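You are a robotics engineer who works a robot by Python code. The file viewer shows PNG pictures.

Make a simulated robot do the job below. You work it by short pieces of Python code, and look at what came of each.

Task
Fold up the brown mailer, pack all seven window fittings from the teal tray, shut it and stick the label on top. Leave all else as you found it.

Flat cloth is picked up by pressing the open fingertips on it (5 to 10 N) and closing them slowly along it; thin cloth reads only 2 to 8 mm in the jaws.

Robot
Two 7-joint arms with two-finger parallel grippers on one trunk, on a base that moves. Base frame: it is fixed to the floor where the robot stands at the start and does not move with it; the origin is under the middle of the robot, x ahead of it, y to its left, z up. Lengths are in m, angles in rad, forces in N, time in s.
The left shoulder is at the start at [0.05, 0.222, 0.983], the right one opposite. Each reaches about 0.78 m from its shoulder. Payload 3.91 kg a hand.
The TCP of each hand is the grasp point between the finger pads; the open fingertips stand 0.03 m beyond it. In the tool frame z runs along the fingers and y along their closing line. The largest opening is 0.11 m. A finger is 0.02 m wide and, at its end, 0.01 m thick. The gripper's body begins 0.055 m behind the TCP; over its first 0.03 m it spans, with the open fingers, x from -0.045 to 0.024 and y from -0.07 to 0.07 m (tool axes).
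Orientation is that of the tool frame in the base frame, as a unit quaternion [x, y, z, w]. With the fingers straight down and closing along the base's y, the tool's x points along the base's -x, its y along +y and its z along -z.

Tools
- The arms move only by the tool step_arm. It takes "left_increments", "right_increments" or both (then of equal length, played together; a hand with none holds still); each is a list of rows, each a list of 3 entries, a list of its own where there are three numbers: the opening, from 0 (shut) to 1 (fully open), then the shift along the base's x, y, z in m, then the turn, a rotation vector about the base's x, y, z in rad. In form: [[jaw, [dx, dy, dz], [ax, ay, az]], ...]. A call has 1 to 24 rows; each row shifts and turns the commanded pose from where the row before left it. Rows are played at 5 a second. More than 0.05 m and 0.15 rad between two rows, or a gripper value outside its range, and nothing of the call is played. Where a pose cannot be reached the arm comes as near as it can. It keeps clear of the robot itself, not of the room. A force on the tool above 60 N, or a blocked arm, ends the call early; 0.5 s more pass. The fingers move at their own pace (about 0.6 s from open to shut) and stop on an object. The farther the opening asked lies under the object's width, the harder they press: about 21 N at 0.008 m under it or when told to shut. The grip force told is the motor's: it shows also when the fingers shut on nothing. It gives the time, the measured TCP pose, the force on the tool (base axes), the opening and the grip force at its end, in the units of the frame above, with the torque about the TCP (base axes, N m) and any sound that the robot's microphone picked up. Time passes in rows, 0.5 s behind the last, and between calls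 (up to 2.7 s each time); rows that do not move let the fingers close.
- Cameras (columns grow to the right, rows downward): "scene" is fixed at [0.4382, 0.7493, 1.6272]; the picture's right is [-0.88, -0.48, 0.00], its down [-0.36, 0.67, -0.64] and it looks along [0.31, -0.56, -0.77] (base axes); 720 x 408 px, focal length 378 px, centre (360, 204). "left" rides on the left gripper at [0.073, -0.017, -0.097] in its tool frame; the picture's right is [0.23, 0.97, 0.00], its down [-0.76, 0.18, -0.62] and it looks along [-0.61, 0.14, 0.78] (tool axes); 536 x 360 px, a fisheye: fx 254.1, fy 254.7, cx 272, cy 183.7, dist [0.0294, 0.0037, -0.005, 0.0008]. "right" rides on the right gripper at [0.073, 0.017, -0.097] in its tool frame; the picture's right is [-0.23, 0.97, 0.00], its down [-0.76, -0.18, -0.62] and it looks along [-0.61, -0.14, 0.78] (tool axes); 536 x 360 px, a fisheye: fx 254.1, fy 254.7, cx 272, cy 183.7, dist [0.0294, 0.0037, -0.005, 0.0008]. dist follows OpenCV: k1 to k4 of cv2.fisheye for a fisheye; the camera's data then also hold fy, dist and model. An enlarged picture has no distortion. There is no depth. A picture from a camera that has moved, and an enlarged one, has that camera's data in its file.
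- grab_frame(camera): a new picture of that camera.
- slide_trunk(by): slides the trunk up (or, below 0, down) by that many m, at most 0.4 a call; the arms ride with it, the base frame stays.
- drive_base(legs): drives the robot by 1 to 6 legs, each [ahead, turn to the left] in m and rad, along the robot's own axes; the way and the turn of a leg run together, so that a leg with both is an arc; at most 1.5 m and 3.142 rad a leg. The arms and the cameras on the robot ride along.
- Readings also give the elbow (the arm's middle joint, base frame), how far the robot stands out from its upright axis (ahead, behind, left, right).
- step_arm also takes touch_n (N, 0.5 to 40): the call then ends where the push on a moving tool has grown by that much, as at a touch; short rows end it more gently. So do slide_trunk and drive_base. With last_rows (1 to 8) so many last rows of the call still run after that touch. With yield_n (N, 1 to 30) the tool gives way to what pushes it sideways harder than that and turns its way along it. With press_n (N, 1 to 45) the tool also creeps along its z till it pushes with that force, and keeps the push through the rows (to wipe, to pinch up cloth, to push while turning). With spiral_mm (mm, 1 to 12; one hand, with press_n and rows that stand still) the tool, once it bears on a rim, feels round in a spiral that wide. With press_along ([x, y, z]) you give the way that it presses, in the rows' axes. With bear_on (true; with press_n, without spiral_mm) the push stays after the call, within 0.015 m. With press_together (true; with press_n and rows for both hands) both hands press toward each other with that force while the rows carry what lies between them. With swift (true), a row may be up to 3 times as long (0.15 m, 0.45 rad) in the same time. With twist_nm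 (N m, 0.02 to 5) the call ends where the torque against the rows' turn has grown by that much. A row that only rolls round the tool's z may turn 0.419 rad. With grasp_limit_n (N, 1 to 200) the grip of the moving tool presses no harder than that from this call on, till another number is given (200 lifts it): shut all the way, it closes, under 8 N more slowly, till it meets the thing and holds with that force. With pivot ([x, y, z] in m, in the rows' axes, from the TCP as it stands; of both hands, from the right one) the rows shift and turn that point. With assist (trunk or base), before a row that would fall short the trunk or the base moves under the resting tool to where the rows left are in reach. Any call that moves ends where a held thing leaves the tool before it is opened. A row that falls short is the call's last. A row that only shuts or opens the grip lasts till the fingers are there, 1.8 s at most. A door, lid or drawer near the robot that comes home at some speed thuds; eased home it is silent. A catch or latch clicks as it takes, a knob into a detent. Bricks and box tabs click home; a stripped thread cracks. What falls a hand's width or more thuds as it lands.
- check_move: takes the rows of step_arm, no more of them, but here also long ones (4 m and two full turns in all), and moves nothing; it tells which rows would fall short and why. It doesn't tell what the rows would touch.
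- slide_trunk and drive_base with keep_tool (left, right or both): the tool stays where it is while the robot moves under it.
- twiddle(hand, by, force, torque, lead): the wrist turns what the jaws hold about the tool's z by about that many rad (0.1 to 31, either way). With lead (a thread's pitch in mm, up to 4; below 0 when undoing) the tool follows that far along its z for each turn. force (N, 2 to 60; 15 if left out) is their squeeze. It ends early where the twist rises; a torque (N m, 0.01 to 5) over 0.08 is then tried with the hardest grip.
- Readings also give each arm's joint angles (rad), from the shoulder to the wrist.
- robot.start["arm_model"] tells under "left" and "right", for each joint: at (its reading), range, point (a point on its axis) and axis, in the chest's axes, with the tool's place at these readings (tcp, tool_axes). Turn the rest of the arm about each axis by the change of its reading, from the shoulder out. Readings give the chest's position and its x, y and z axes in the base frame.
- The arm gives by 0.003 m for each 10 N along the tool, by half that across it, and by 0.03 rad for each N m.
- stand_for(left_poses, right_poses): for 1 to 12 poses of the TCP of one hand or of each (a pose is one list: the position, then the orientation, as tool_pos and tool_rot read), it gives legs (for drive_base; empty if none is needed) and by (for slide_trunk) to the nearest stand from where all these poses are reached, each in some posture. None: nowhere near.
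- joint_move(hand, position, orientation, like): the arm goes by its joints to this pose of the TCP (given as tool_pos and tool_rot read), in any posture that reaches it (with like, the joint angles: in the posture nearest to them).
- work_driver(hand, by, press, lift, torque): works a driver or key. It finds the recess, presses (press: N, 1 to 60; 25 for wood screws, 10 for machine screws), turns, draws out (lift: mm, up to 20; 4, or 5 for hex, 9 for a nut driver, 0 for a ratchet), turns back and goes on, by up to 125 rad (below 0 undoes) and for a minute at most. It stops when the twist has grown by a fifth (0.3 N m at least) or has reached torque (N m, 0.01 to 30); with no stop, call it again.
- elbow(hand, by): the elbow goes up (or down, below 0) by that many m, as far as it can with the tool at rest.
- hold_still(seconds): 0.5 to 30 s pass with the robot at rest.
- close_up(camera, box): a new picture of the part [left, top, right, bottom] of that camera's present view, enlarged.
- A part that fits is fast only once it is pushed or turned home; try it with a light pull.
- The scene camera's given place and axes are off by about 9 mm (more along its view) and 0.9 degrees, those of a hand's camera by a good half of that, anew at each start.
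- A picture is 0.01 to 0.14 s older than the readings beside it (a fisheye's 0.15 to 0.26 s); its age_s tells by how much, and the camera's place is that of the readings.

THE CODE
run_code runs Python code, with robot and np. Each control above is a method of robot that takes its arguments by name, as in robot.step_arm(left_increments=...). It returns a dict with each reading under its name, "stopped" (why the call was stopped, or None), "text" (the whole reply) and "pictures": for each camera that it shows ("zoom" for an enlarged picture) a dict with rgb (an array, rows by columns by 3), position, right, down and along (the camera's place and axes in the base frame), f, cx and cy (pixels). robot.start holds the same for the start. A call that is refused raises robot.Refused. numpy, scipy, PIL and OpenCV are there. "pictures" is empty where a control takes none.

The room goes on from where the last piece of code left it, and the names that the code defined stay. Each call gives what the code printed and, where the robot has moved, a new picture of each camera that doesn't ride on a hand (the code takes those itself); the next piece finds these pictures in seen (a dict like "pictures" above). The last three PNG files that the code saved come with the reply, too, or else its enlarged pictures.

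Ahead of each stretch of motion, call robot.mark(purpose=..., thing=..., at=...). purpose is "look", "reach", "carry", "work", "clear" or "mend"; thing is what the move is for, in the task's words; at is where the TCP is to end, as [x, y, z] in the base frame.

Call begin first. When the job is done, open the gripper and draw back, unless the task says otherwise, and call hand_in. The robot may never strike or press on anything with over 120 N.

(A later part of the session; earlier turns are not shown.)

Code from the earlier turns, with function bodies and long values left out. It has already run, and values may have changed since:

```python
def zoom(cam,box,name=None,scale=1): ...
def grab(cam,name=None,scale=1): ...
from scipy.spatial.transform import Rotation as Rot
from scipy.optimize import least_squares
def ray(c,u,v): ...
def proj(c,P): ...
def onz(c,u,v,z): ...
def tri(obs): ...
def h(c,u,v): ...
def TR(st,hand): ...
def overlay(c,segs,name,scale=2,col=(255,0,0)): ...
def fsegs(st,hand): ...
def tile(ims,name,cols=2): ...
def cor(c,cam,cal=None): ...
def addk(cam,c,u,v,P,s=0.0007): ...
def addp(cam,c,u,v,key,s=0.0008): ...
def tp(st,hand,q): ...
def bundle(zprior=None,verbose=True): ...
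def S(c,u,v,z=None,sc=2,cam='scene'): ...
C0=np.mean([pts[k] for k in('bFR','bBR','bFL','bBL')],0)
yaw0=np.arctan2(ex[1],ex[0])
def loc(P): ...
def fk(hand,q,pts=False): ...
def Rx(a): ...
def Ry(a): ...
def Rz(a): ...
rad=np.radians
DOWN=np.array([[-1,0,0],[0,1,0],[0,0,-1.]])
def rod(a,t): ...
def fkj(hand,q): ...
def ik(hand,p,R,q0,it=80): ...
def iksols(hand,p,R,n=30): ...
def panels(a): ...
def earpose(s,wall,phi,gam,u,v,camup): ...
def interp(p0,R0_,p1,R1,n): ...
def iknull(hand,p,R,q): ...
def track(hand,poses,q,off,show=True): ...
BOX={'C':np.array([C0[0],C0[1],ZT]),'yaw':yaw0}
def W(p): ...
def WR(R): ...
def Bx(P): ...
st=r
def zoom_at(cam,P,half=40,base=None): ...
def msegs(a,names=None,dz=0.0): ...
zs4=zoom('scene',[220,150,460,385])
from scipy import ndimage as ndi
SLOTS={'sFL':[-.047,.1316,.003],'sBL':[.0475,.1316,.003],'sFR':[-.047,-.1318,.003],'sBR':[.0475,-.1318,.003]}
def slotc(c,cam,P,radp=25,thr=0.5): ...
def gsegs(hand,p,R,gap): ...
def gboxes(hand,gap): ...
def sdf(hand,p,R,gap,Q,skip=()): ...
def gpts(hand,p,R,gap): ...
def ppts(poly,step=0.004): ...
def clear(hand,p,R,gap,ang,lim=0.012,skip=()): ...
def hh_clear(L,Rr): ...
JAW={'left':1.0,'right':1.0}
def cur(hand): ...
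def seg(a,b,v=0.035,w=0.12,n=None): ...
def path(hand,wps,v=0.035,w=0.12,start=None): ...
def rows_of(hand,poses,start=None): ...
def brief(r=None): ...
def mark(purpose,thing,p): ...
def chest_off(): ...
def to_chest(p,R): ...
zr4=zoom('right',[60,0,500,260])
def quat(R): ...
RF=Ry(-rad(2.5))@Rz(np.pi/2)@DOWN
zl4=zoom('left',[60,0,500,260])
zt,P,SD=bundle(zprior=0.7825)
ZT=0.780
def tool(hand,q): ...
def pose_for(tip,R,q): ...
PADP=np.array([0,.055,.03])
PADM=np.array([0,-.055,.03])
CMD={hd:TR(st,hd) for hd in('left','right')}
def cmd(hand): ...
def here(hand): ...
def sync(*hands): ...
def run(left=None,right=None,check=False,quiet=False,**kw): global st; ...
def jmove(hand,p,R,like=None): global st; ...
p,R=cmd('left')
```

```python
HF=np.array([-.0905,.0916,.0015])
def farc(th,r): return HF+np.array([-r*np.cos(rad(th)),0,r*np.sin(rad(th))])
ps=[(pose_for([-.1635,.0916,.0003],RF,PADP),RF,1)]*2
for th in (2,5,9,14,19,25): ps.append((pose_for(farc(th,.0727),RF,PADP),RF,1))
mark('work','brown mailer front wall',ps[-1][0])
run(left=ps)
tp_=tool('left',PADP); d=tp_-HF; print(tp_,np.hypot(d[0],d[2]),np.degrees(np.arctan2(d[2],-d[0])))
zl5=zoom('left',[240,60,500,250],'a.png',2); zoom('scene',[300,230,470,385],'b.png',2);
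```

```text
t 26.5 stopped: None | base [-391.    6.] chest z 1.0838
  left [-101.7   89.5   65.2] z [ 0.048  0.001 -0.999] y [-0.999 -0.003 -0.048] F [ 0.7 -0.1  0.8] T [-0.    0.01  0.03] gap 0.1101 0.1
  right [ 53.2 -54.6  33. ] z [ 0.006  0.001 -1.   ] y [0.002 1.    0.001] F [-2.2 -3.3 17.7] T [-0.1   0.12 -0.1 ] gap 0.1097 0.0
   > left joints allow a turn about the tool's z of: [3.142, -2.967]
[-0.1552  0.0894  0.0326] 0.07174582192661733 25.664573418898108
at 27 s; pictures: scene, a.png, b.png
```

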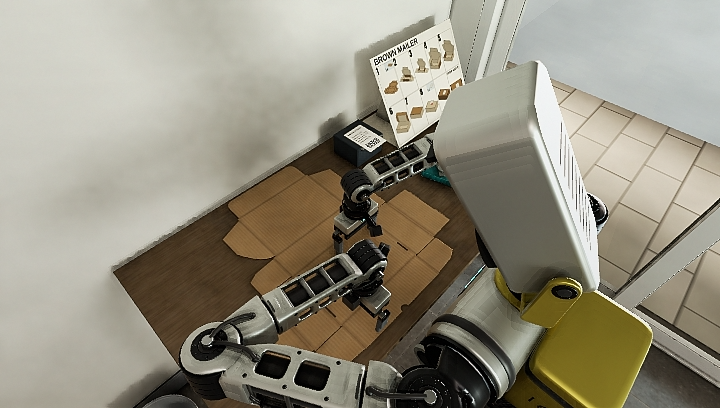

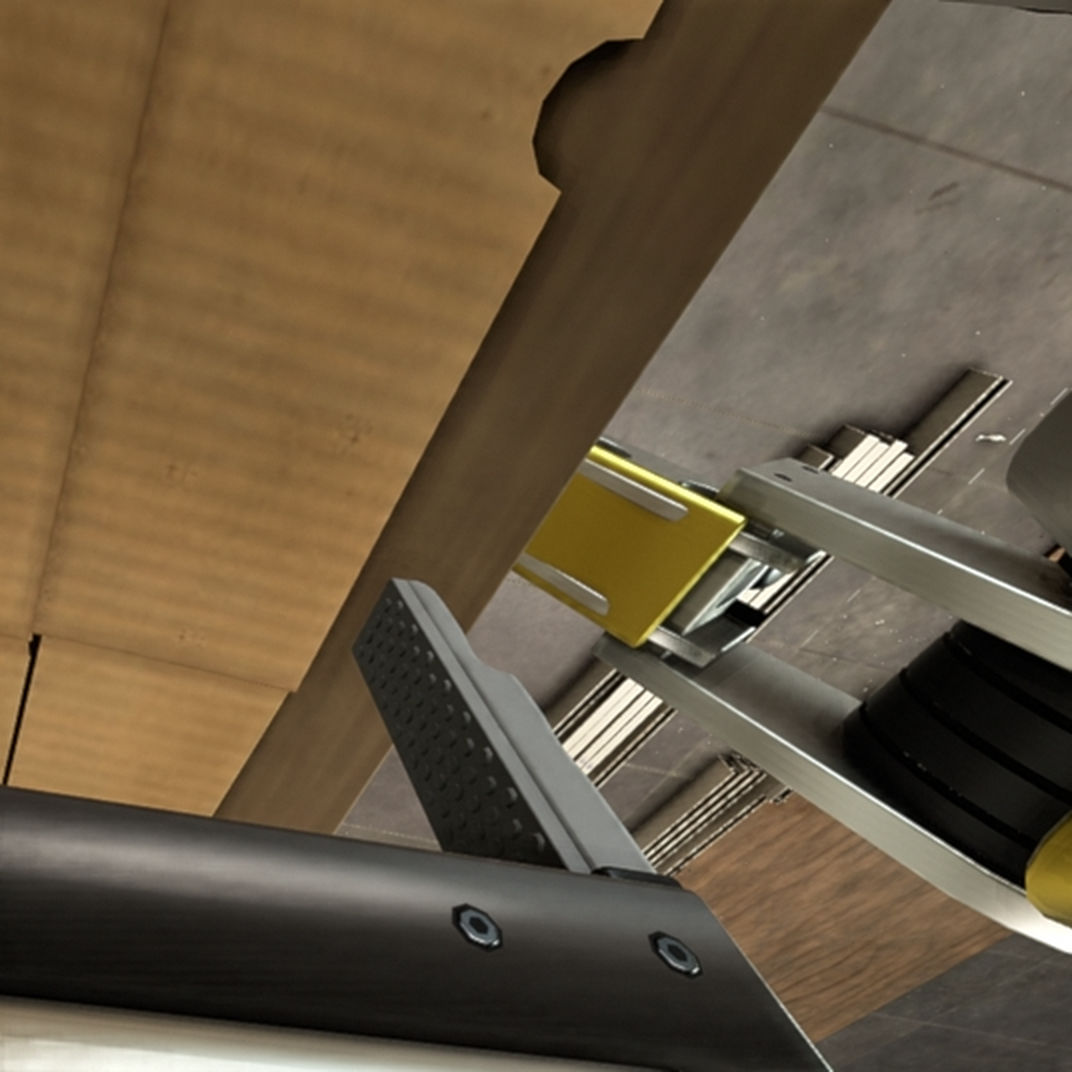

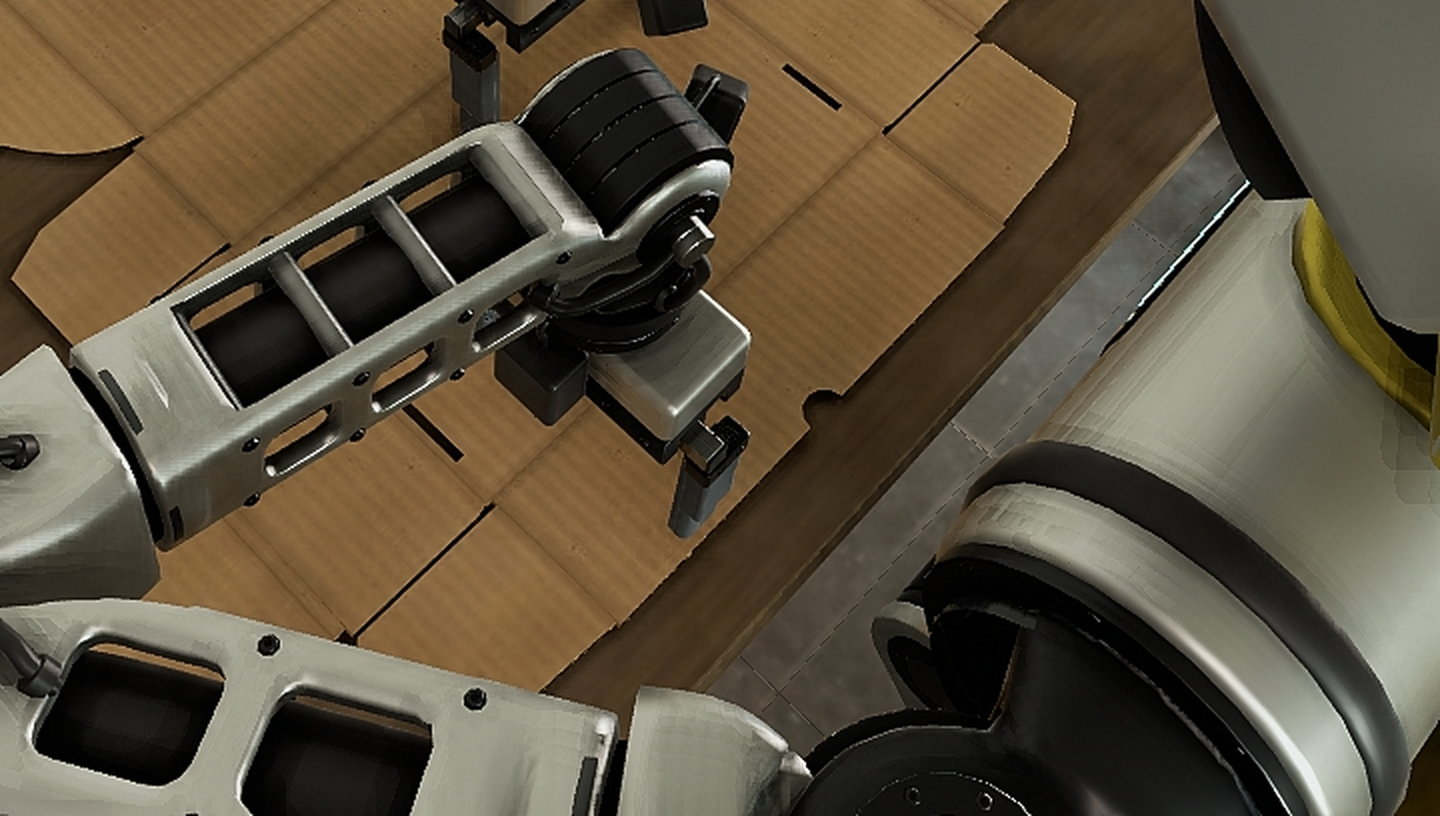

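```python
def cardness(rgb):
    f=rgb.astype(float); return f[...,0]
def edge_fit(views,ang,edges,free=('dx','dy','dyaw'),search=8,verbose=True,zoff=0.0015,iters=3):
    # edges: list of (panel, i) polygon edges; detection: bright inside -> dark outside
    x=np.zeros(len(free))
    def model(x):
        d=dict(zip(free,x)); a=dict(ang)
        for k in d:
            if k not in('dx','dy','dyaw'): a[k]=a.get(k,0)+np.degrees(d[k])
        Pn=panels(a); out=[]
        for n,i in edges:
            poly=Pn[n]; A_,B_=poly[i],poly[(i+1)%len(poly)]; c=poly.mean(0); m=max(3,int(EL[n,i]/0.006))
            for t in np.linspace(.12,.88,m): out.append((A_+(B_-A_)*t,(B_-A_)/np.linalg.norm(B_-A_),c))
        out=np.array(out); Rr=Rz(d.get('dyaw',0)); T=np.array([d.get('dx',0),d.get('dy',0),zoff])
        return out[:,0]@Rr.T+T,out[:,1]@Rr.T,out[:,2]@Rr.T+T
    P0=panels(ang); EL={(n,i):np.linalg.norm(P0[n][i]-P0[n][(i+1)%len(P0[n])]) for n,i in edges}
    for it in range(iters):
        Q,T,Cc=model(x); meas=[]
        for c,cam in views:
            cc=cor(c,cam); G=ndi.gaussian_filter(cardness(c['rgb']),0.8); H,Wd=G.shape
            for j in range(len(Q)):
                if (W(Q[j])-cc['position'])@cc['along']<0.02: continue
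                u=proj(cc,W(Q[j])); t=proj(cc,W(Q[j]+T[j]*.001))-u; t/=np.linalg.norm(t); nrm=np.array([-t[1],t[0]])
                if nrm@(u-proj(cc,W(Q[j]+(Cc[j]-Q[j])*.05)))<0: nrm=-nrm
                if not(search+3<u[0]<Wd-search-3 and search+3<u[1]<H-search-3): continue
                s=np.arange(-search,search+.01,.25); pr=ndi.map_coordinates(G,[u[1]-.5+s*nrm[1],u[0]-.5+s*nrm[0]],order=1); gr=np.gradient(pr,.25); k=gr.argmin()
                if gr[k]>-10 or k<4 or k>len(s)-5: continue
                pin=(u+(s[k]-3)*nrm).astype(int); col=c['rgb'][pin[1],pin[0]].astype(float)
                if not(col[0]>80 and col[0]>1.6*col[2] and col[0]>1.15*col[1]): continue
                meas.append((cc,j,u+s[k]*nrm,nrm,np.linalg.norm(W(Q[j])-cc['position'])/cc['f']))
        def res(x):
            Q,_,_=model(x); return np.array([(proj(cc,W(Q[j]))-m)@n*sc*1000 for cc,j,m,n,sc in meas])
        s_=least_squares(res,x,loss='cauchy',f_scale=0.6,x_scale=0.001,diff_step=None); x=s_.x
    r=res(x)
    if verbose: print({k:round(float(v*1000 if k in('dx','dy') else np.degrees(v)),2) for k,v in zip(free,x)},'n',len(r),'med|r|',round(float(np.median(np.abs(r))),2))
    return dict(zip(free,x))
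def apply_fit(f):
    BOX['C']=W([f.get('dx',0),f.get('dy',0),0]); BOX['yaw']+=f.get('dyaw',0)
E_LID=[('dustL',i) for i in(4,5)]+[('dustR',i) for i in(4,5)]+[('tuck',3)]
E_SIDE=[('inL',0),('inL',2),('inR',0),('inR',2)]
E_BEAR=[('earBL',i) for i in(2,4)]+[('earBR',i) for i in(2,4)]
E_FRONT=[('front',1)]+[('earFL',i) for i in(2,4)]+[('earFR',i) for i in(2,4)]
E_ALL=E_LID+E_SIDE+E_BEAR+E_FRONT
print('before'); edge_fit([(zs4,'scene')],{},E_ALL,zoff=.0015)
zs5=zoom('scene',[220,150,460,385]); print('now'); f=edge_fit([(zs5,'scene')],{},E_ALL)
edge_fit([(zs5,'scene')],{},E_ALL,free=('dx','dy','dyaw','front'))
zl6=zoom('left',[60,0,500,260]); edge_fit([(zl6,'left')],{},E_ALL,search=14);
overlay(cor(zs5,'scene'),msegs({},dz=.0015),'a.png',2.4);
```

```text
before
{'dx': -0.23, 'dy': 0.4, 'dyaw': 0.07} n 219 med|r| 0.42
now
{'dx': 1.48, 'dy': 1.49, 'dyaw': -0.43} n 195 med|r| 0.44
{'dx': 2.05, 'dy': 1.67, 'dyaw': -0.47, 'front': -3.45} n 193 med|r| 0.38
{'dx': 0.72, 'dy': 1.4, 'dyaw': -0.13} n 61 med|r| 0.02
at 27 s; pictures: a.png
```

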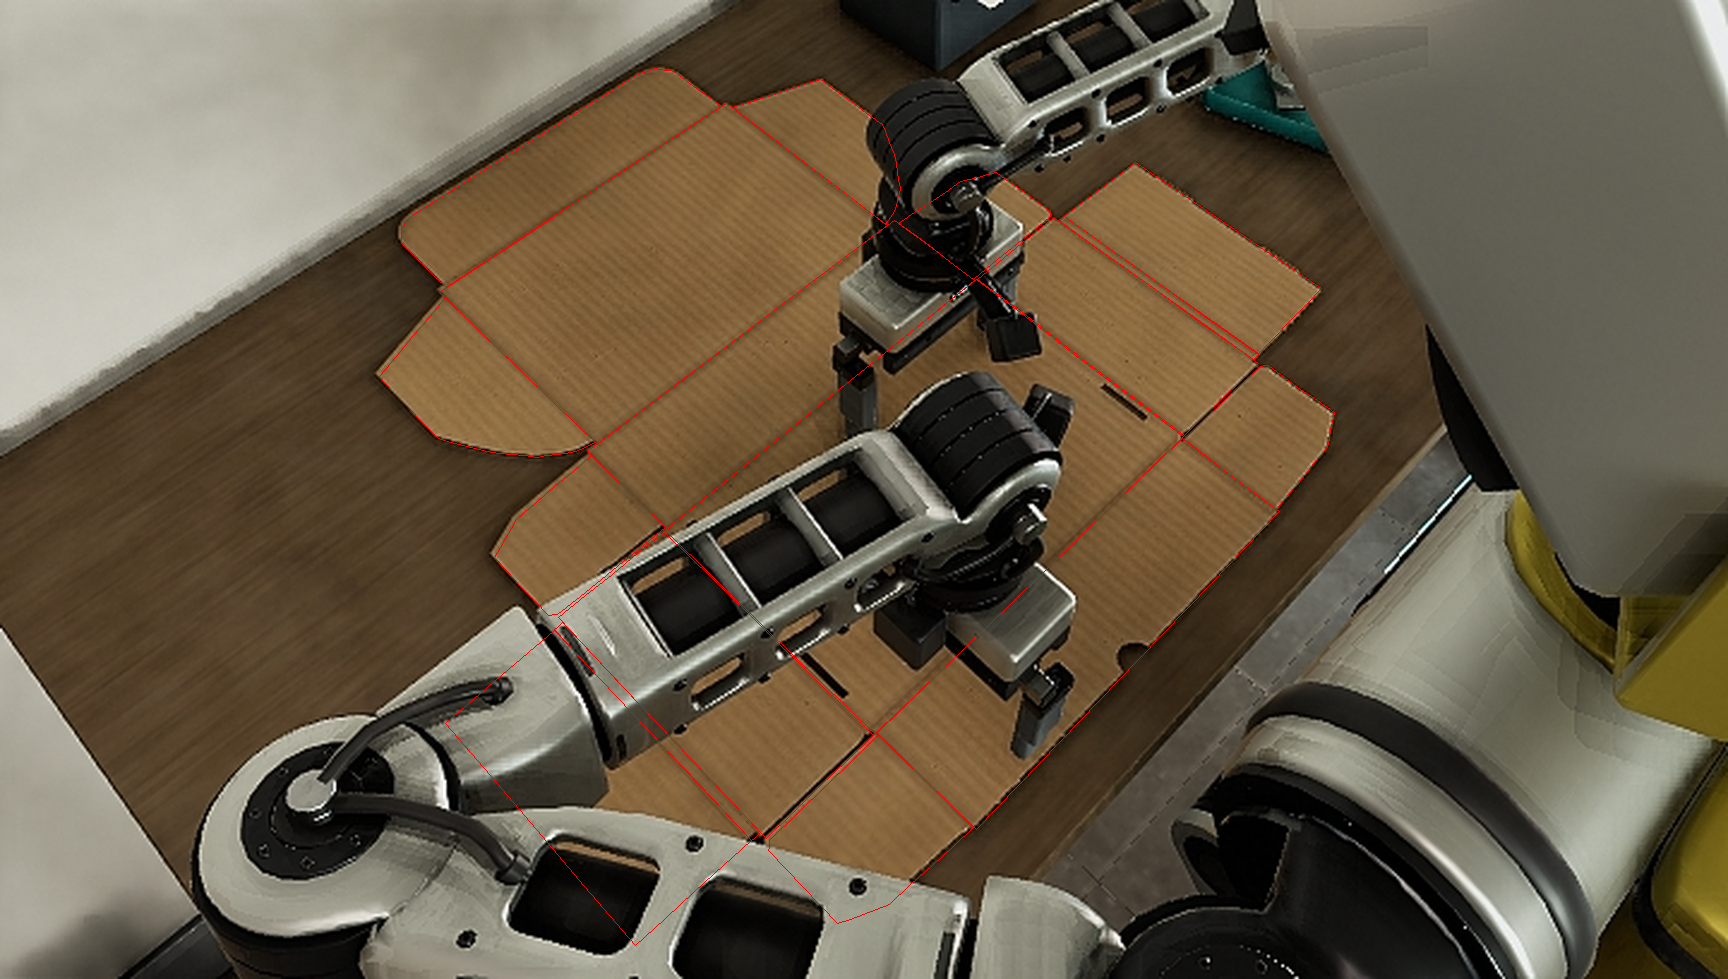

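```python
apply_fit({'dx':.0015,'dy':.0013,'dyaw':rad(-0.45)})
mark('work','brown mailer (draw its front wall over the table edge)',cur('right')[0]+[-.06,0,0])
st=robot.drive_base(legs=[[-0.062,0]]); brief(); sync()
zs5=zoom('scene',[220,150,490,400]); overlay(cor(zs5,'scene'),msegs({},dz=.0015),'a.png',2.4);
```

```text
t 27.7 stopped: None | base [-455.    0.] chest z 1.0848
  left [-168.    88.8   65.9] z [ 0.048  0.001 -0.999] y [-0.999 -0.011 -0.048] F [0.3 0.9 0. ] T [ 0.02 -0.   -0.01] gap 0.1101 0.0
  right [-13.1 -54.8  33.3] z [ 0.004 -0.001 -1.   ] y [-0.008  1.    -0.001] F [-5.4  0.1 17.8] T [-0.1   0.17 -0.04] gap 0.1097 0.1
at 28 s; pictures: scene, a.png
```

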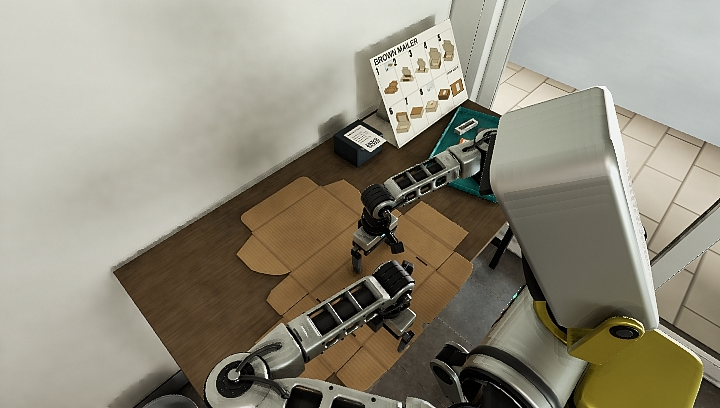

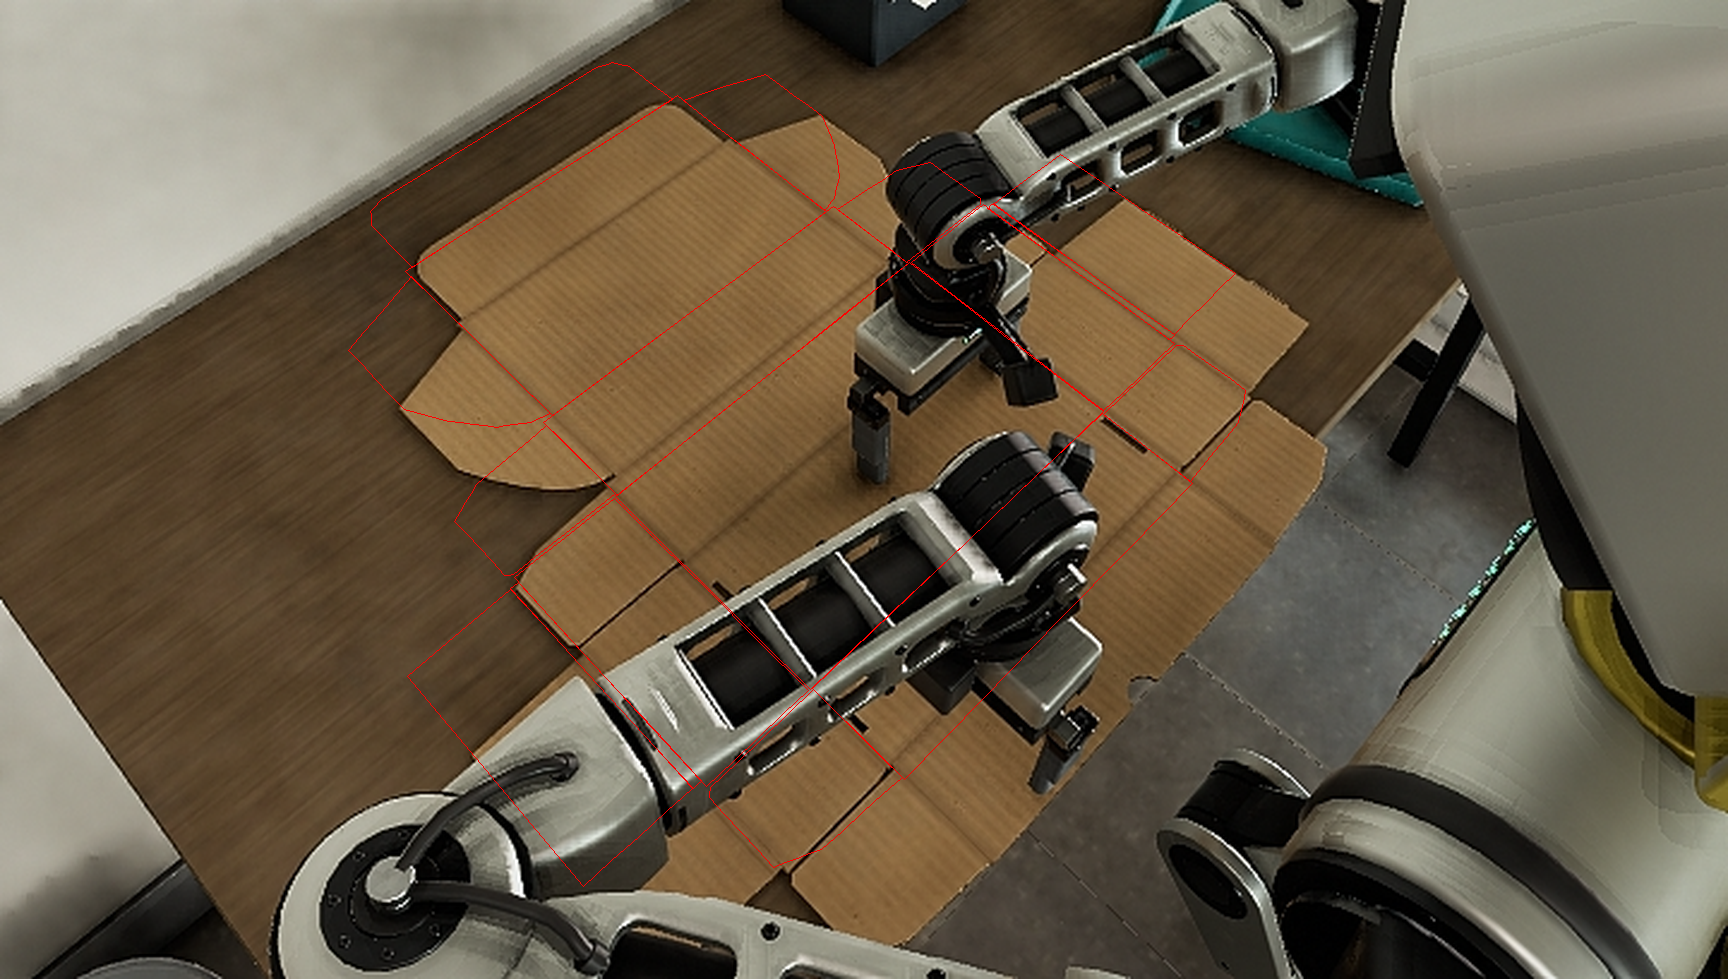

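```python
TABLE={'C':np.array([C0[0],C0[1],ZT]),'yaw':yaw0}
def Tw(p): return TABLE['C']+Rz(TABLE['yaw'])@np.array(p,float)
BOX['C']=W([-.064,0,0])
f=edge_fit([(zs5,'scene')],{},E_ALL); apply_fit(f)
f=edge_fit([(zs5,'scene')],{},E_ALL,search=4); apply_fit(f)
zl6=zoom('left',[60,0,500,260]); edge_fit([(zl6,'left')],{},E_ALL,search=14);
print('table edge',Bx(Tw([-.203,.1,0])),Bx(Tw([-.203,-.1,0]))); brief()
def front_pose(th,beta,depth,gap,y=.105,L=.076):
    # pad of the near finger carries the wall's outer top corner, 'depth' up from the fingertip
    R=Ry(-rad(beta))@Rz(np.pi/2)@DOWN
    E=np.array([-.091,y,.0015])+Ry(rad(th))@np.array([-L,0,-.0015])
    return (E-R@np.array([0,gap*.055,.03-depth]),R,gap)
seq=[(0,20,.028,1),(8,20,.026,1),(16,19,.024,1),(25,17,.022,1),(35,15,.020,.9),(45,12,.018,.8),(55,9,.016,.7),(65,6,.015,.6),(75,3,.015,.5),(85,0,.015,.5)]
p0,R0_,_=front_pose(0,20,.028,1)
appr=path('left',[(p0+[-.012,0,.045],Ry(-rad(12))@Rz(np.pi/2)@DOWN,1),(p0+[-.004,0,-.002],R0_,1)],v=0.02)
for s_ in seq:
    p,R,j=front_pose(*s_); print(s_,np.round(p*1000),clear('left',p,R,j*.11,{'front':s_[0]}),hh_clear((p,R,j*.11),cur('right')+(.11,)))
for p,R,j in appr: print(np.round(p*1000),clear('left',p,R,j*.11,{}))
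run(left=appr+[front_pose(*s_) for s_ in seq],check=True)
```

```text
{'dx': -1.32, 'dy': 0.06, 'dyaw': 0.13} n 198 med|r| 0.55
{'dx': 0.02, 'dy': 0.16, 'dyaw': -0.05} n 194 med|r| 0.58
{'dx': 0.49, 'dy': -3.59, 'dyaw': 0.33} n 42 med|r| 0.23
table edge [-0.141   0.0963  0.    ] [-0.1397 -0.1037  0.    ]
t 27.7 stopped: None | base [-390.    1.] chest z 1.0848
  left [-102.5   88.7   65.9] z [ 0.048  0.001 -0.999] y [-0.999 -0.009 -0.048] F [0.3 0.9 0. ] T [ 0.02 -0.   -0.01] gap 0.1101 0.0
  right [ 52.1 -55.1  33.3] z [ 0.004 -0.001 -1.   ] y [-0.007  1.    -0.001] F [-5.4  0.1 17.8] T [-0.1   0.17 -0.04] gap 0.1097 0.1
(0, 20, 0.028, 1) [-116.  105.   21.] ['floor:tip:8', 'front:fing:-1', 'table:tip:-30'] 75mm Lcam-Rcam
(8, 20, 0.026, 1) [-116.  105.   33.] ['front:fing:-1', 'table:tip:-17'] 76mm Lcam-Rcam
(16, 19, 0.024, 1) [-114.  105.   45.] ['front:fing:-1', 'table:tip:-5'] 74mm Lcam-Rcam
(25, 17, 0.022, 1) [-110.  105.   56.] ['front:fing:-0', 'table:tip:8'] 69mm Lcam-Rcam
(35, 15, 0.02, 0.9) [-109.  105.   66.] ['front:fing:-0'] 68mm Lcam-Rcam
(45, 12, 0.018, 0.8) [-105.  105.   75.] ['front:fing:-0'] 65mm Lcam-Rcam
(55, 9, 0.016, 0.7) [-100.  105.   83.] ['front:tip:-0'] 62mm Lcam-Rcam
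(65, 6, 0.015, 0.6) [-93. 105.  88.] ['front:tip:-0'] 59mm Lcam-Rcam
(75, 3, 0.015, 0.5) [-85. 105.  91.] ['front:tip:-0'] 55mm Lcam-Rcam
(85, 0, 0.015, 0.5) [-72. 105.  92.] ['front:tip:-0'] 49mm Lcam-Rcam
[-115.   97.   66.] []
[-128.  105.   66.] []
[-125.  105.   50.] ['front:tip:5', 'table:tip:5']
[-123.  105.   34.] ['front:tip:1', 'table:tip:-14']
[-120.  105.   19.] ['floor:tip:6', 'front:fing:3', 'table:tip:-32']
check: every row is in reach
at 28 s; pictures: scene, 065_zoom.png
```

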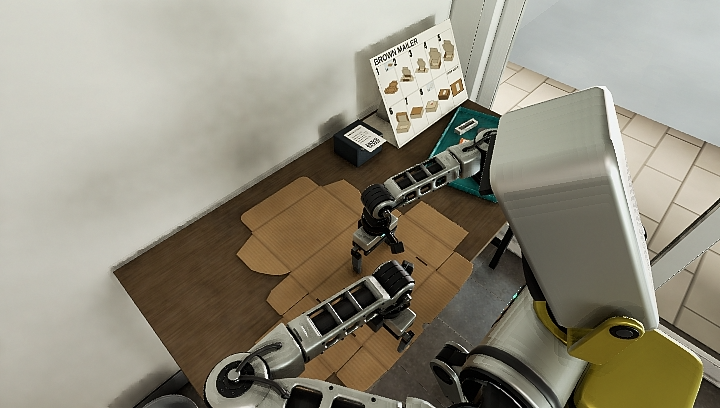

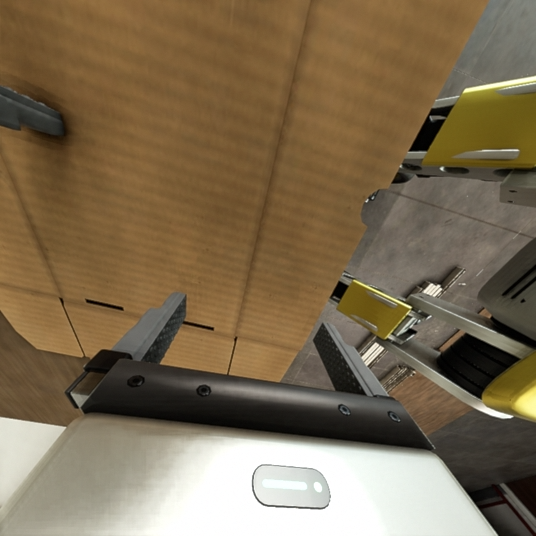

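```python
appr=path('left',[(p0+[-.018,0,.040],Ry(-rad(12))@Rz(np.pi/2)@DOWN,1),(p0+[-.005,0,-.002],R0_,1)],v=0.02)
mark('reach','brown mailer front wall',p0)
run(left=appr,quiet=True)
def front_tip(th,r=.062,gap=.5,y=.105,beta=0):
    R=Ry(-rad(beta))@Rz(np.pi/2)@DOWN
    E=np.array([-.091,y,.0015])+Ry(rad(th))@np.array([-r,0,-.0015])
    return (E-R@np.array([0,gap*.055,.03]),R,gap)
ps=[front_pose(*s_) for s_ in seq]; ps=[(p+[.001,0,0],R,j) for p,R,j in ps]+[front_tip(95),front_tip(101),front_tip(105)]
mark('work','brown mailer front wall',ps[-1][0])
run(left=ps+[ps[-1]]*3)
zl6=zoom('left',[60,0,500,260]); overlay(cor(zl6,'left'),msegs({'front':105},names=['front','floor','earFL']),'a.png',2);
zs5=zoom('scene',[280,220,490,400]); overlay(cor(zs5,'scene'),msegs({'front':105}),'b.png',2);
```

```text
t 31.9 stopped: None | base [-390.    1.] chest z 1.0838
  left [-57.8 102.4 133.2] z [-0.155  0.    -0.988] y [-0.988 -0.003  0.155] F [ 0.3  0.1 -0.5] T [-0.   -0.03 -0.04] gap 0.055 0.1
  right [ 52.5 -55.9  32.2] z [ 0.004 -0.001 -1.   ] y [-0.007  1.    -0.001] F [1.1 0.  2.8] T [-0.   -0.03  0.01] gap 0.1098 0.0
   > left_mean force: [0.32, 0.28, -0.53]
   > right_mean force: [0.92, -0.48, 3.07]
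   > left joints allow a turn about the tool's z of: [2.793, -3.142]
at 32 s; pictures: scene, a.png, b.png
```

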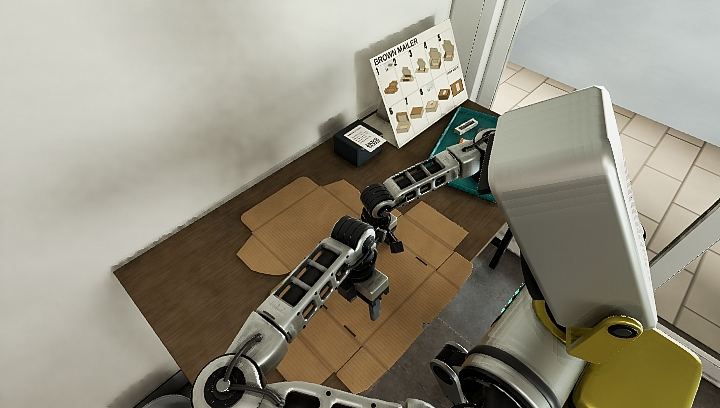

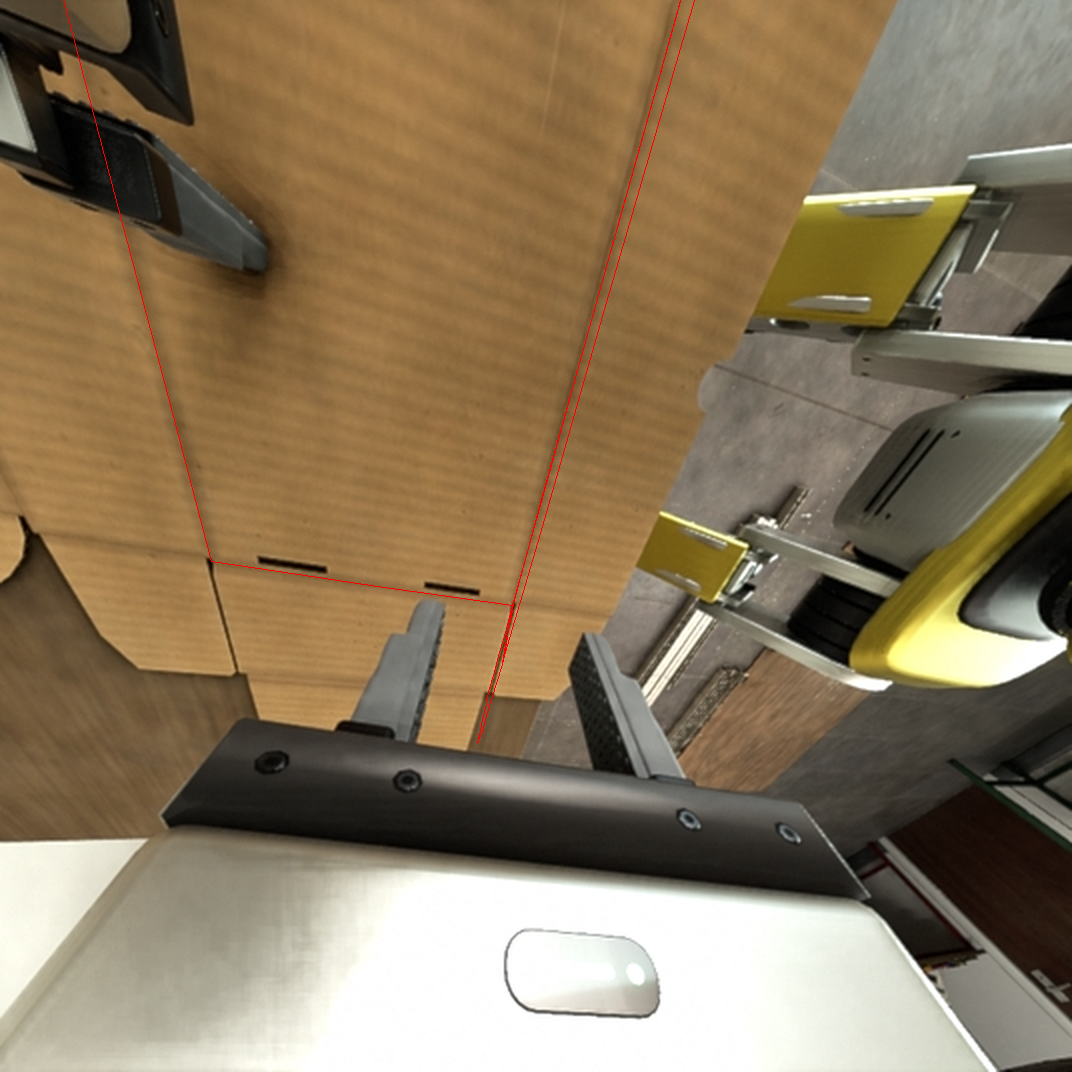

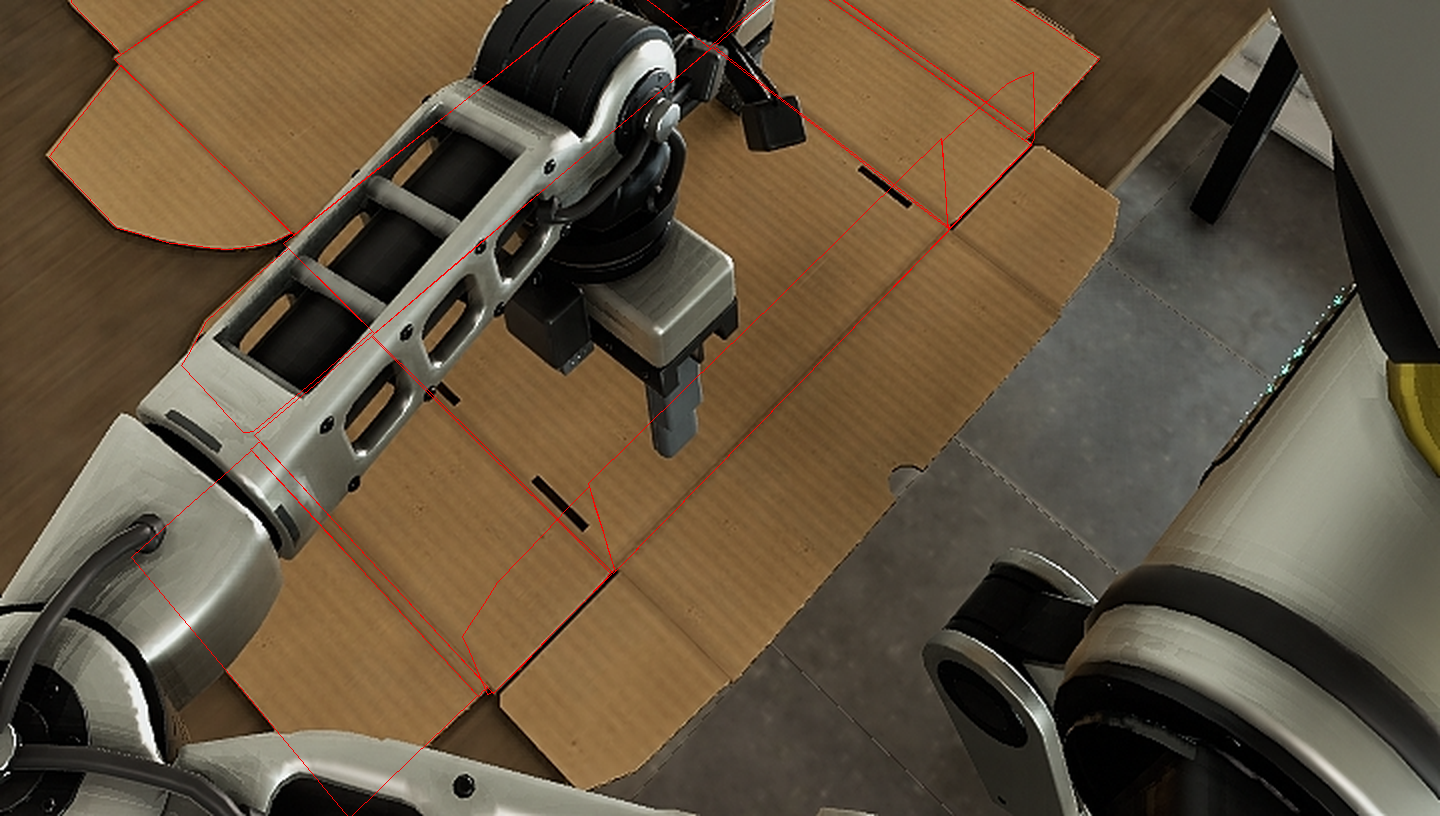

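```python
print(st['text'])
print(len(appr),[np.round(p*1000) for p,_,_ in appr]); print(np.round(ps[-1][0]*1000),np.round(ps[0][0]*1000))
print(Bx(CMD['left'][0]))
f=edge_fit([(zs5,'scene')],{},E_ALL)
sync()
LOG=[]
class Stop(Exception): pass
_run=run
def run(left=None,right=None,check=False,quiet=False,tol=0.008,**kw):
    global st
    n=max(len(left or []),len(right or [])); a={}; PS={}
    if check: return _run(left,right,check=True)
    for hd,ps in(('left',left),('right',right)):
        if ps: ps=list(ps)+[ps[-1]]*(n-len(ps)); PS[hd]=ps; a[hd]=rows_of(hd,ps,cmd(hd))
    k=int(np.ceil(n/24)); cuts=[round(i*n/k) for i in range(k+1)]
    for i0,i1 in zip(cuts[:-1],cuts[1:]):
        args={hd+'_increments':a[hd][i0:i1] for hd in a}
        st=robot.step_arm(**args,**kw); LOG.append((args,kw,st['text'])); bad=None
        for hd in a:
            JAW[hd]=args[hd+'_increments'][-1][0]; p,R,_=PS[hd][i1-1]; CMD[hd]=(W(p),WR(R))
            if st['stopped'] or 'press_n' in kw or 'yield_n' in kw: sync(hd)
            e=np.linalg.norm(CMD[hd][0]-TR(st,hd)[0]); er=np.linalg.norm(Rot.from_matrix(CMD[hd][1]@TR(st,hd)[1].T).as_rotvec())
            if e>tol or er>0.08: bad=f'{hd} is {e*1000:.0f} mm, {er:.2f} rad off its aim'
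        if st['stopped'] and not('touch_n' in kw and 'as much as was asked' in st['stopped']): bad=st['stopped']
        if bad: brief(); raise Stop(bad)
        if st['stopped']: break
    if not quiet: brief()
    else:
        known=('time_s','left_','right_','trunk travel','robot x','stands out','chest','left joints allow','right joints allow')
        for l in st['text'].split('\n'):
            if l.strip() and not l.startswith(known): print('   >',l)
    return st
p0,R0_,_=front_pose(0,20,.028,1)
appr=path('left',[(p0+[-.016,0,.045],Ry(-rad(12))@Rz(np.pi/2)@DOWN,1),(p0+[-.005,0,-.002],R0_,1)],v=0.025)
run(left=appr,check=True)
```

```text
time_s: 31.9
left_tool_pos: [0.5924, 0.4169, 0.9132]
left_tool_rot: [-0.606, 0.792, 0.062, -0.047]
left_ft_force: [0.3, 0.0, -0.5]
left_mean force: [0.32, 0.28, -0.53]
left_wrist_torque: [-0.01, -0.03, -0.04]
left_finger_gap: 0.055
left_grasp_force: 0.1
left_joint angles: [1.604, 0.637, -1.55, 2.056, -1.374, 1.618, -0.143]
left_elbow: [0.6354, 0.6975, 1.0936]
right_tool_pos: [0.6569, 0.235, 0.8122]
right_tool_rot: [0.13, 0.992, -0.001, 0.002]
right_ft_force: [1.1, -0.3, 2.8]
right_mean force: [0.92, -0.48, 3.07]
right_wrist_torque: [-0.01, -0.03, 0.01]
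right_finger_gap: 0.1098
right_grasp_force: 0.0
right_joint angles: [1.484, 0.389, -1.723, 1.606, -1.66, 1.388, -1.916]
right_elbow: [0.48, 0.017, 1.0586]
left joints allow a turn about the tool's z of: [2.793, -3.142]
trunk travel left (down, up): [-0.326, 0.156]
robot x, y, heading: [0.2449, 0.4067, -0.264]
stands out: [0.49, 0.293, 0.441, 0.379]
chest position: [0.2444, 0.4069, 1.0838]
chest axes: [[0.9646, -0.2636, 0.0001], [0.2636, 0.9646, 0.0], [-0.0001, 0.0001, 1.0]]
5 [array([-118.,   97.,   63.]), array([-134.,  105.,   61.]), array([-130.,  105.,   47.]), array([-125.,  105.,   33.]), array([-121.,  105.,   19.])]
[-49. 105.  92.] [-115.  105.   21.]
[-0.0489  0.105   0.0918]
{'dx': -0.34, 'dy': -0.16, 'dyaw': 0.16} n 116 med|r| 0.49
check: left hand would fall short: row 5 (row 5: joint 4 at its end (1 is at the shoulder); short by 0.007 m and 0.017 rad; another posture of the arm reaches the last pose; with assist the robot looks for a place from which the rows are in reach)
at 32 s; pictures: scene
```

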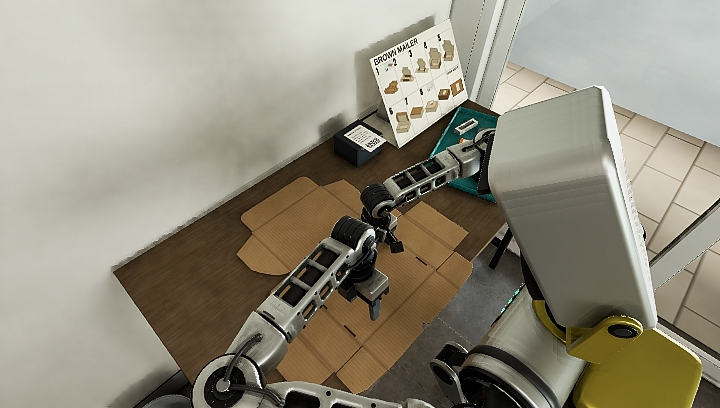

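```python
YF=.085
seq=[(0,17,.028,1),(8,17,.026,1),(16,17,.024,1),(25,16,.022,1),(35,14,.020,.9),(45,12,.018,.8),(55,9,.016,.7),(65,6,.015,.6),(75,3,.015,.5),(85,0,.015,.5)]
p0,R0_,_=front_pose(*seq[0],y=YF)
appr=path('left',[(p0+[-.010,0,.040],Ry(-rad(5))@Rz(np.pi/2)@DOWN,1),(p0+[-.009,0,.015],Ry(-rad(9))@Rz(np.pi/2)@DOWN,1),(p0+[-.004,0,-.001],R0_,1)],v=0.025)
ps=[front_pose(*s_,y=YF) for s_ in seq]; ps=[(p+[.001,0,0],R,j) for p,R,j in ps]+[front_tip(t,y=YF) for t in(95,101,105)]
for p,R,j in appr: print(np.round(p*1000),clear('left',p,R,j*.11,{}),hh_clear((p,R,j*.11),cur('right')+(.11,)))
print(hh_clear((ps[-1][0],ps[-1][1],.055),cur('right')+(.11,)),hh_clear(front_tip(125,y=YF)[:2]+(.055,),cur('right')+(.11,)))
print(len(appr),len(ps)); run(left=appr+ps,check=True)
```

```text
[-71.  99. 118.] [] 52mm Lcam-Rwr
[-85.  95. 103.] [] 51mm Lcam-Rcam
[-98.  92.  88.] [] 47mm Lcam-Rcam
[-112.   88.   73.] [] 47mm Lcam-Rcam
[-125.   85.   58.] [] 56mm Lcam-Rcam
[-124.   85.   45.] ['front:tip:10', 'table:tip:8'] 56mm Lcam-Rcam
[-124.   85.   33.] ['floor:tip:9', 'front:tip:6', 'table:tip:-7'] 57mm Lcam-Rcam
[-121.   85.   25.] ['floor:tip:5', 'front:tip:4', 'table:tip:-19'] 62mm Lcam-Rcam
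[-119.   85.   17.] ['floor:tip:1', 'front:fing:3', 'table:tip:-31'] 68mm Lcam-Rcam
31mm Lcam-Rcam 19mm Lcam-Rwr
9 13
check: every row is in reach
at 32 s; pictures: scene
```

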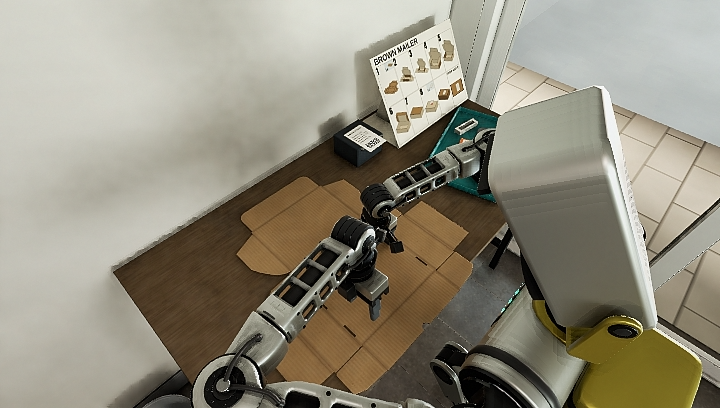

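```python
seq=[(0,17,.023,1),(8,17,.022,1),(16,17,.021,1),(25,16,.020,1),(35,14,.019,.9),(45,12,.018,.8),(55,9,.016,.7),(65,6,.015,.6),(75,3,.015,.5),(85,0,.015,.5)]
p0,R0_,_=front_pose(*seq[0],y=YF)
appr=path('left',[(p0+[-.010,0,.036],Ry(-rad(5))@Rz(np.pi/2)@DOWN,1,dict(v=.035)),(p0+[-.009,0,.012],Ry(-rad(10))@Rz(np.pi/2)@DOWN,1),(p0+[-.003,0,-.001],R0_,1)],v=0.025)
mark('mend','brown mailer floor (hold down again)',cur('right')[0])
p,R=cmd('right'); run(right=[(p,R,1)]*4,press_n=25,bear_on=True)
mark('mend','brown mailer front wall',p0)
run(left=appr)
zl6=zoom('left',[240,60,500,250],'a.png',2)
```

```text
t 32.9 stopped: None | base [-390.    1.] chest z 1.0851
  left [-57.9 103.8 132.5] z [-0.152  0.001 -0.988] y [-0.988 -0.003  0.152] F [-1.2 -0.4  0.3] T [ 0.02 -0.   -0.01] gap 0.055 0.0
  right [ 52.4 -55.9  32. ] z [ 0.006 -0.001 -1.   ] y [-0.007  1.    -0.001] F [-1.1 -2.2 24.5] T [-0.14  0.09  0.  ] gap 0.1098 0.0
   > left_mean force: [0.2, -0.01, -0.27]
   > right_mean force: [-1.2, -1.25, 18.12]
   > right joints allow a turn about the tool's z of: [4.887, -1.047]
t 34.6 stopped: None | base [-390.    1.] chest z 1.085
  left [-120.    86.2   21.3] z [ 0.299  0.    -0.954] y [-0.954  0.002 -0.299] F [-0.5 -0.8 -0.1] T [-0.03  0.01  0.01] gap 0.1102 0.1
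  right [ 52.4 -55.9  32. ] z [ 0.006 -0.001 -1.   ] y [-0.007  1.    -0.001] F [-0.9 -2.5 24.1] T [-0.13  0.11  0.04] gap 0.1098 0.0
   > left joints allow a turn about the tool's z of: [4.189, -3.142]
at 35 s; pictures: scene, a.png
```

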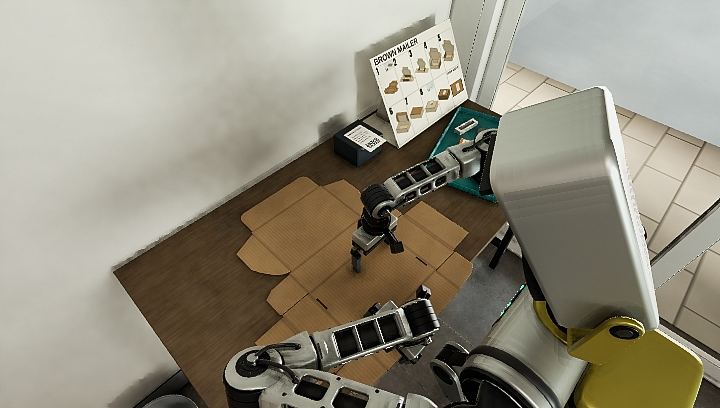

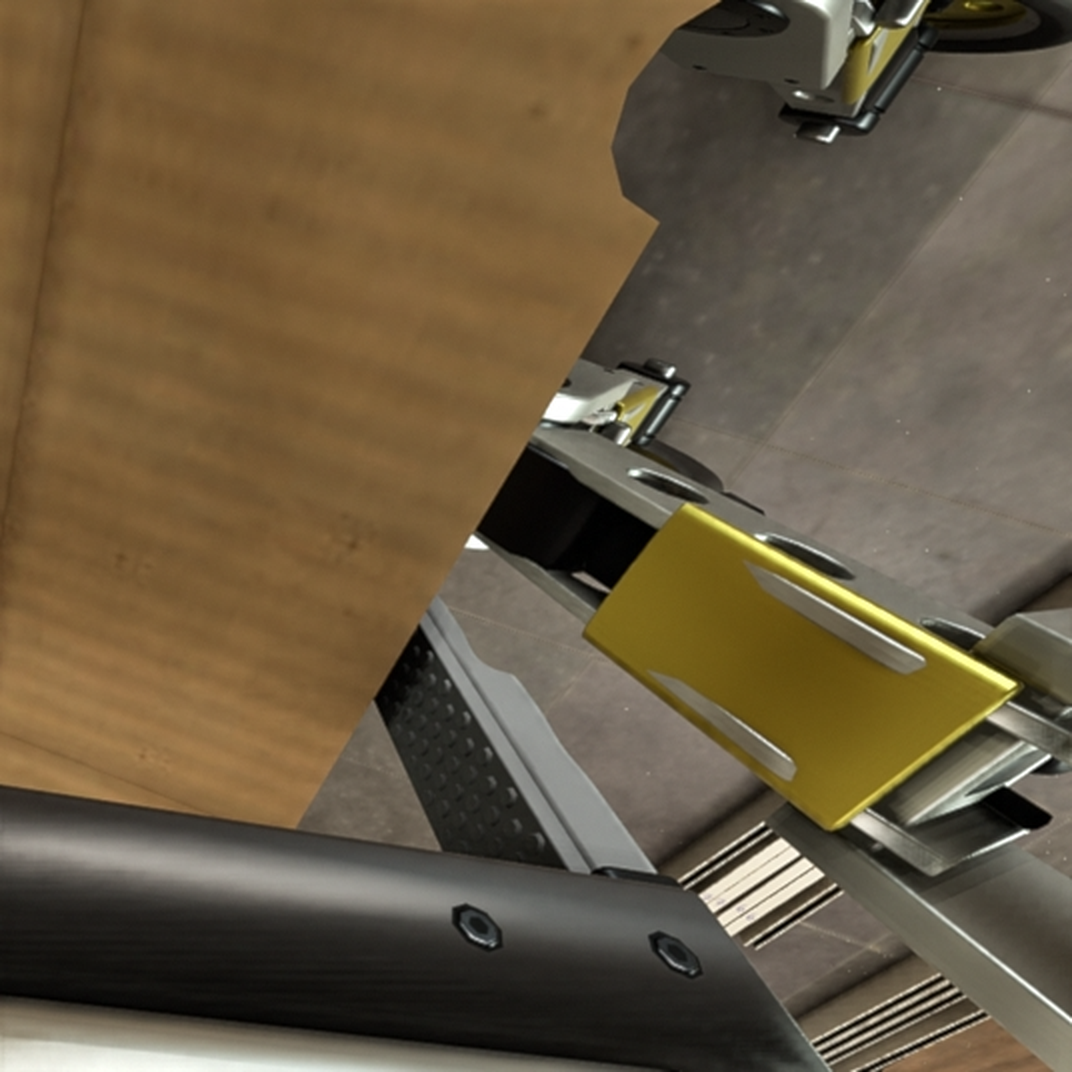

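```python
ps=[front_pose(*s_,y=YF) for s_ in seq]; ps=[(p+[.0025,0,0],R,j) for p,R,j in ps]
mark('work','brown mailer front wall',front_tip(105,y=YF)[0])
run(left=ps[:6]+[ps[5]]*3)
zl6=zoom('left',[60,0,500,260]); overlay(cor(zl6,'left'),msegs({'front':45},names=['front','floor','earFL']),'a.png',2);
```

```text
t 36.8 stopped: None | base [-390.    1.] chest z 1.0853
  left [-106.2   85.4   75. ] z [ 0.21  -0.001 -0.978] y [-0.978  0.005 -0.21 ] F [-3.1  1.3 -2.2] T [ 0.06 -0.03 -0.12] gap 0.0884 2.2
  right [ 54.4 -55.2  32.3] z [ 0.01  -0.001 -1.   ] y [ 0.001  1.    -0.001] F [ 2.4 -3.5 25.9] T [-0.15  0.05 -0.17] gap 0.1096 0.0
   > left_mean force: [-3.51, 1.93, -2.59]
   > right_mean force: [1.57, -4.21, 24.99]
   > left joints allow a turn about the tool's z of: [3.491, -2.967]
at 37 s; pictures: scene, a.png
```

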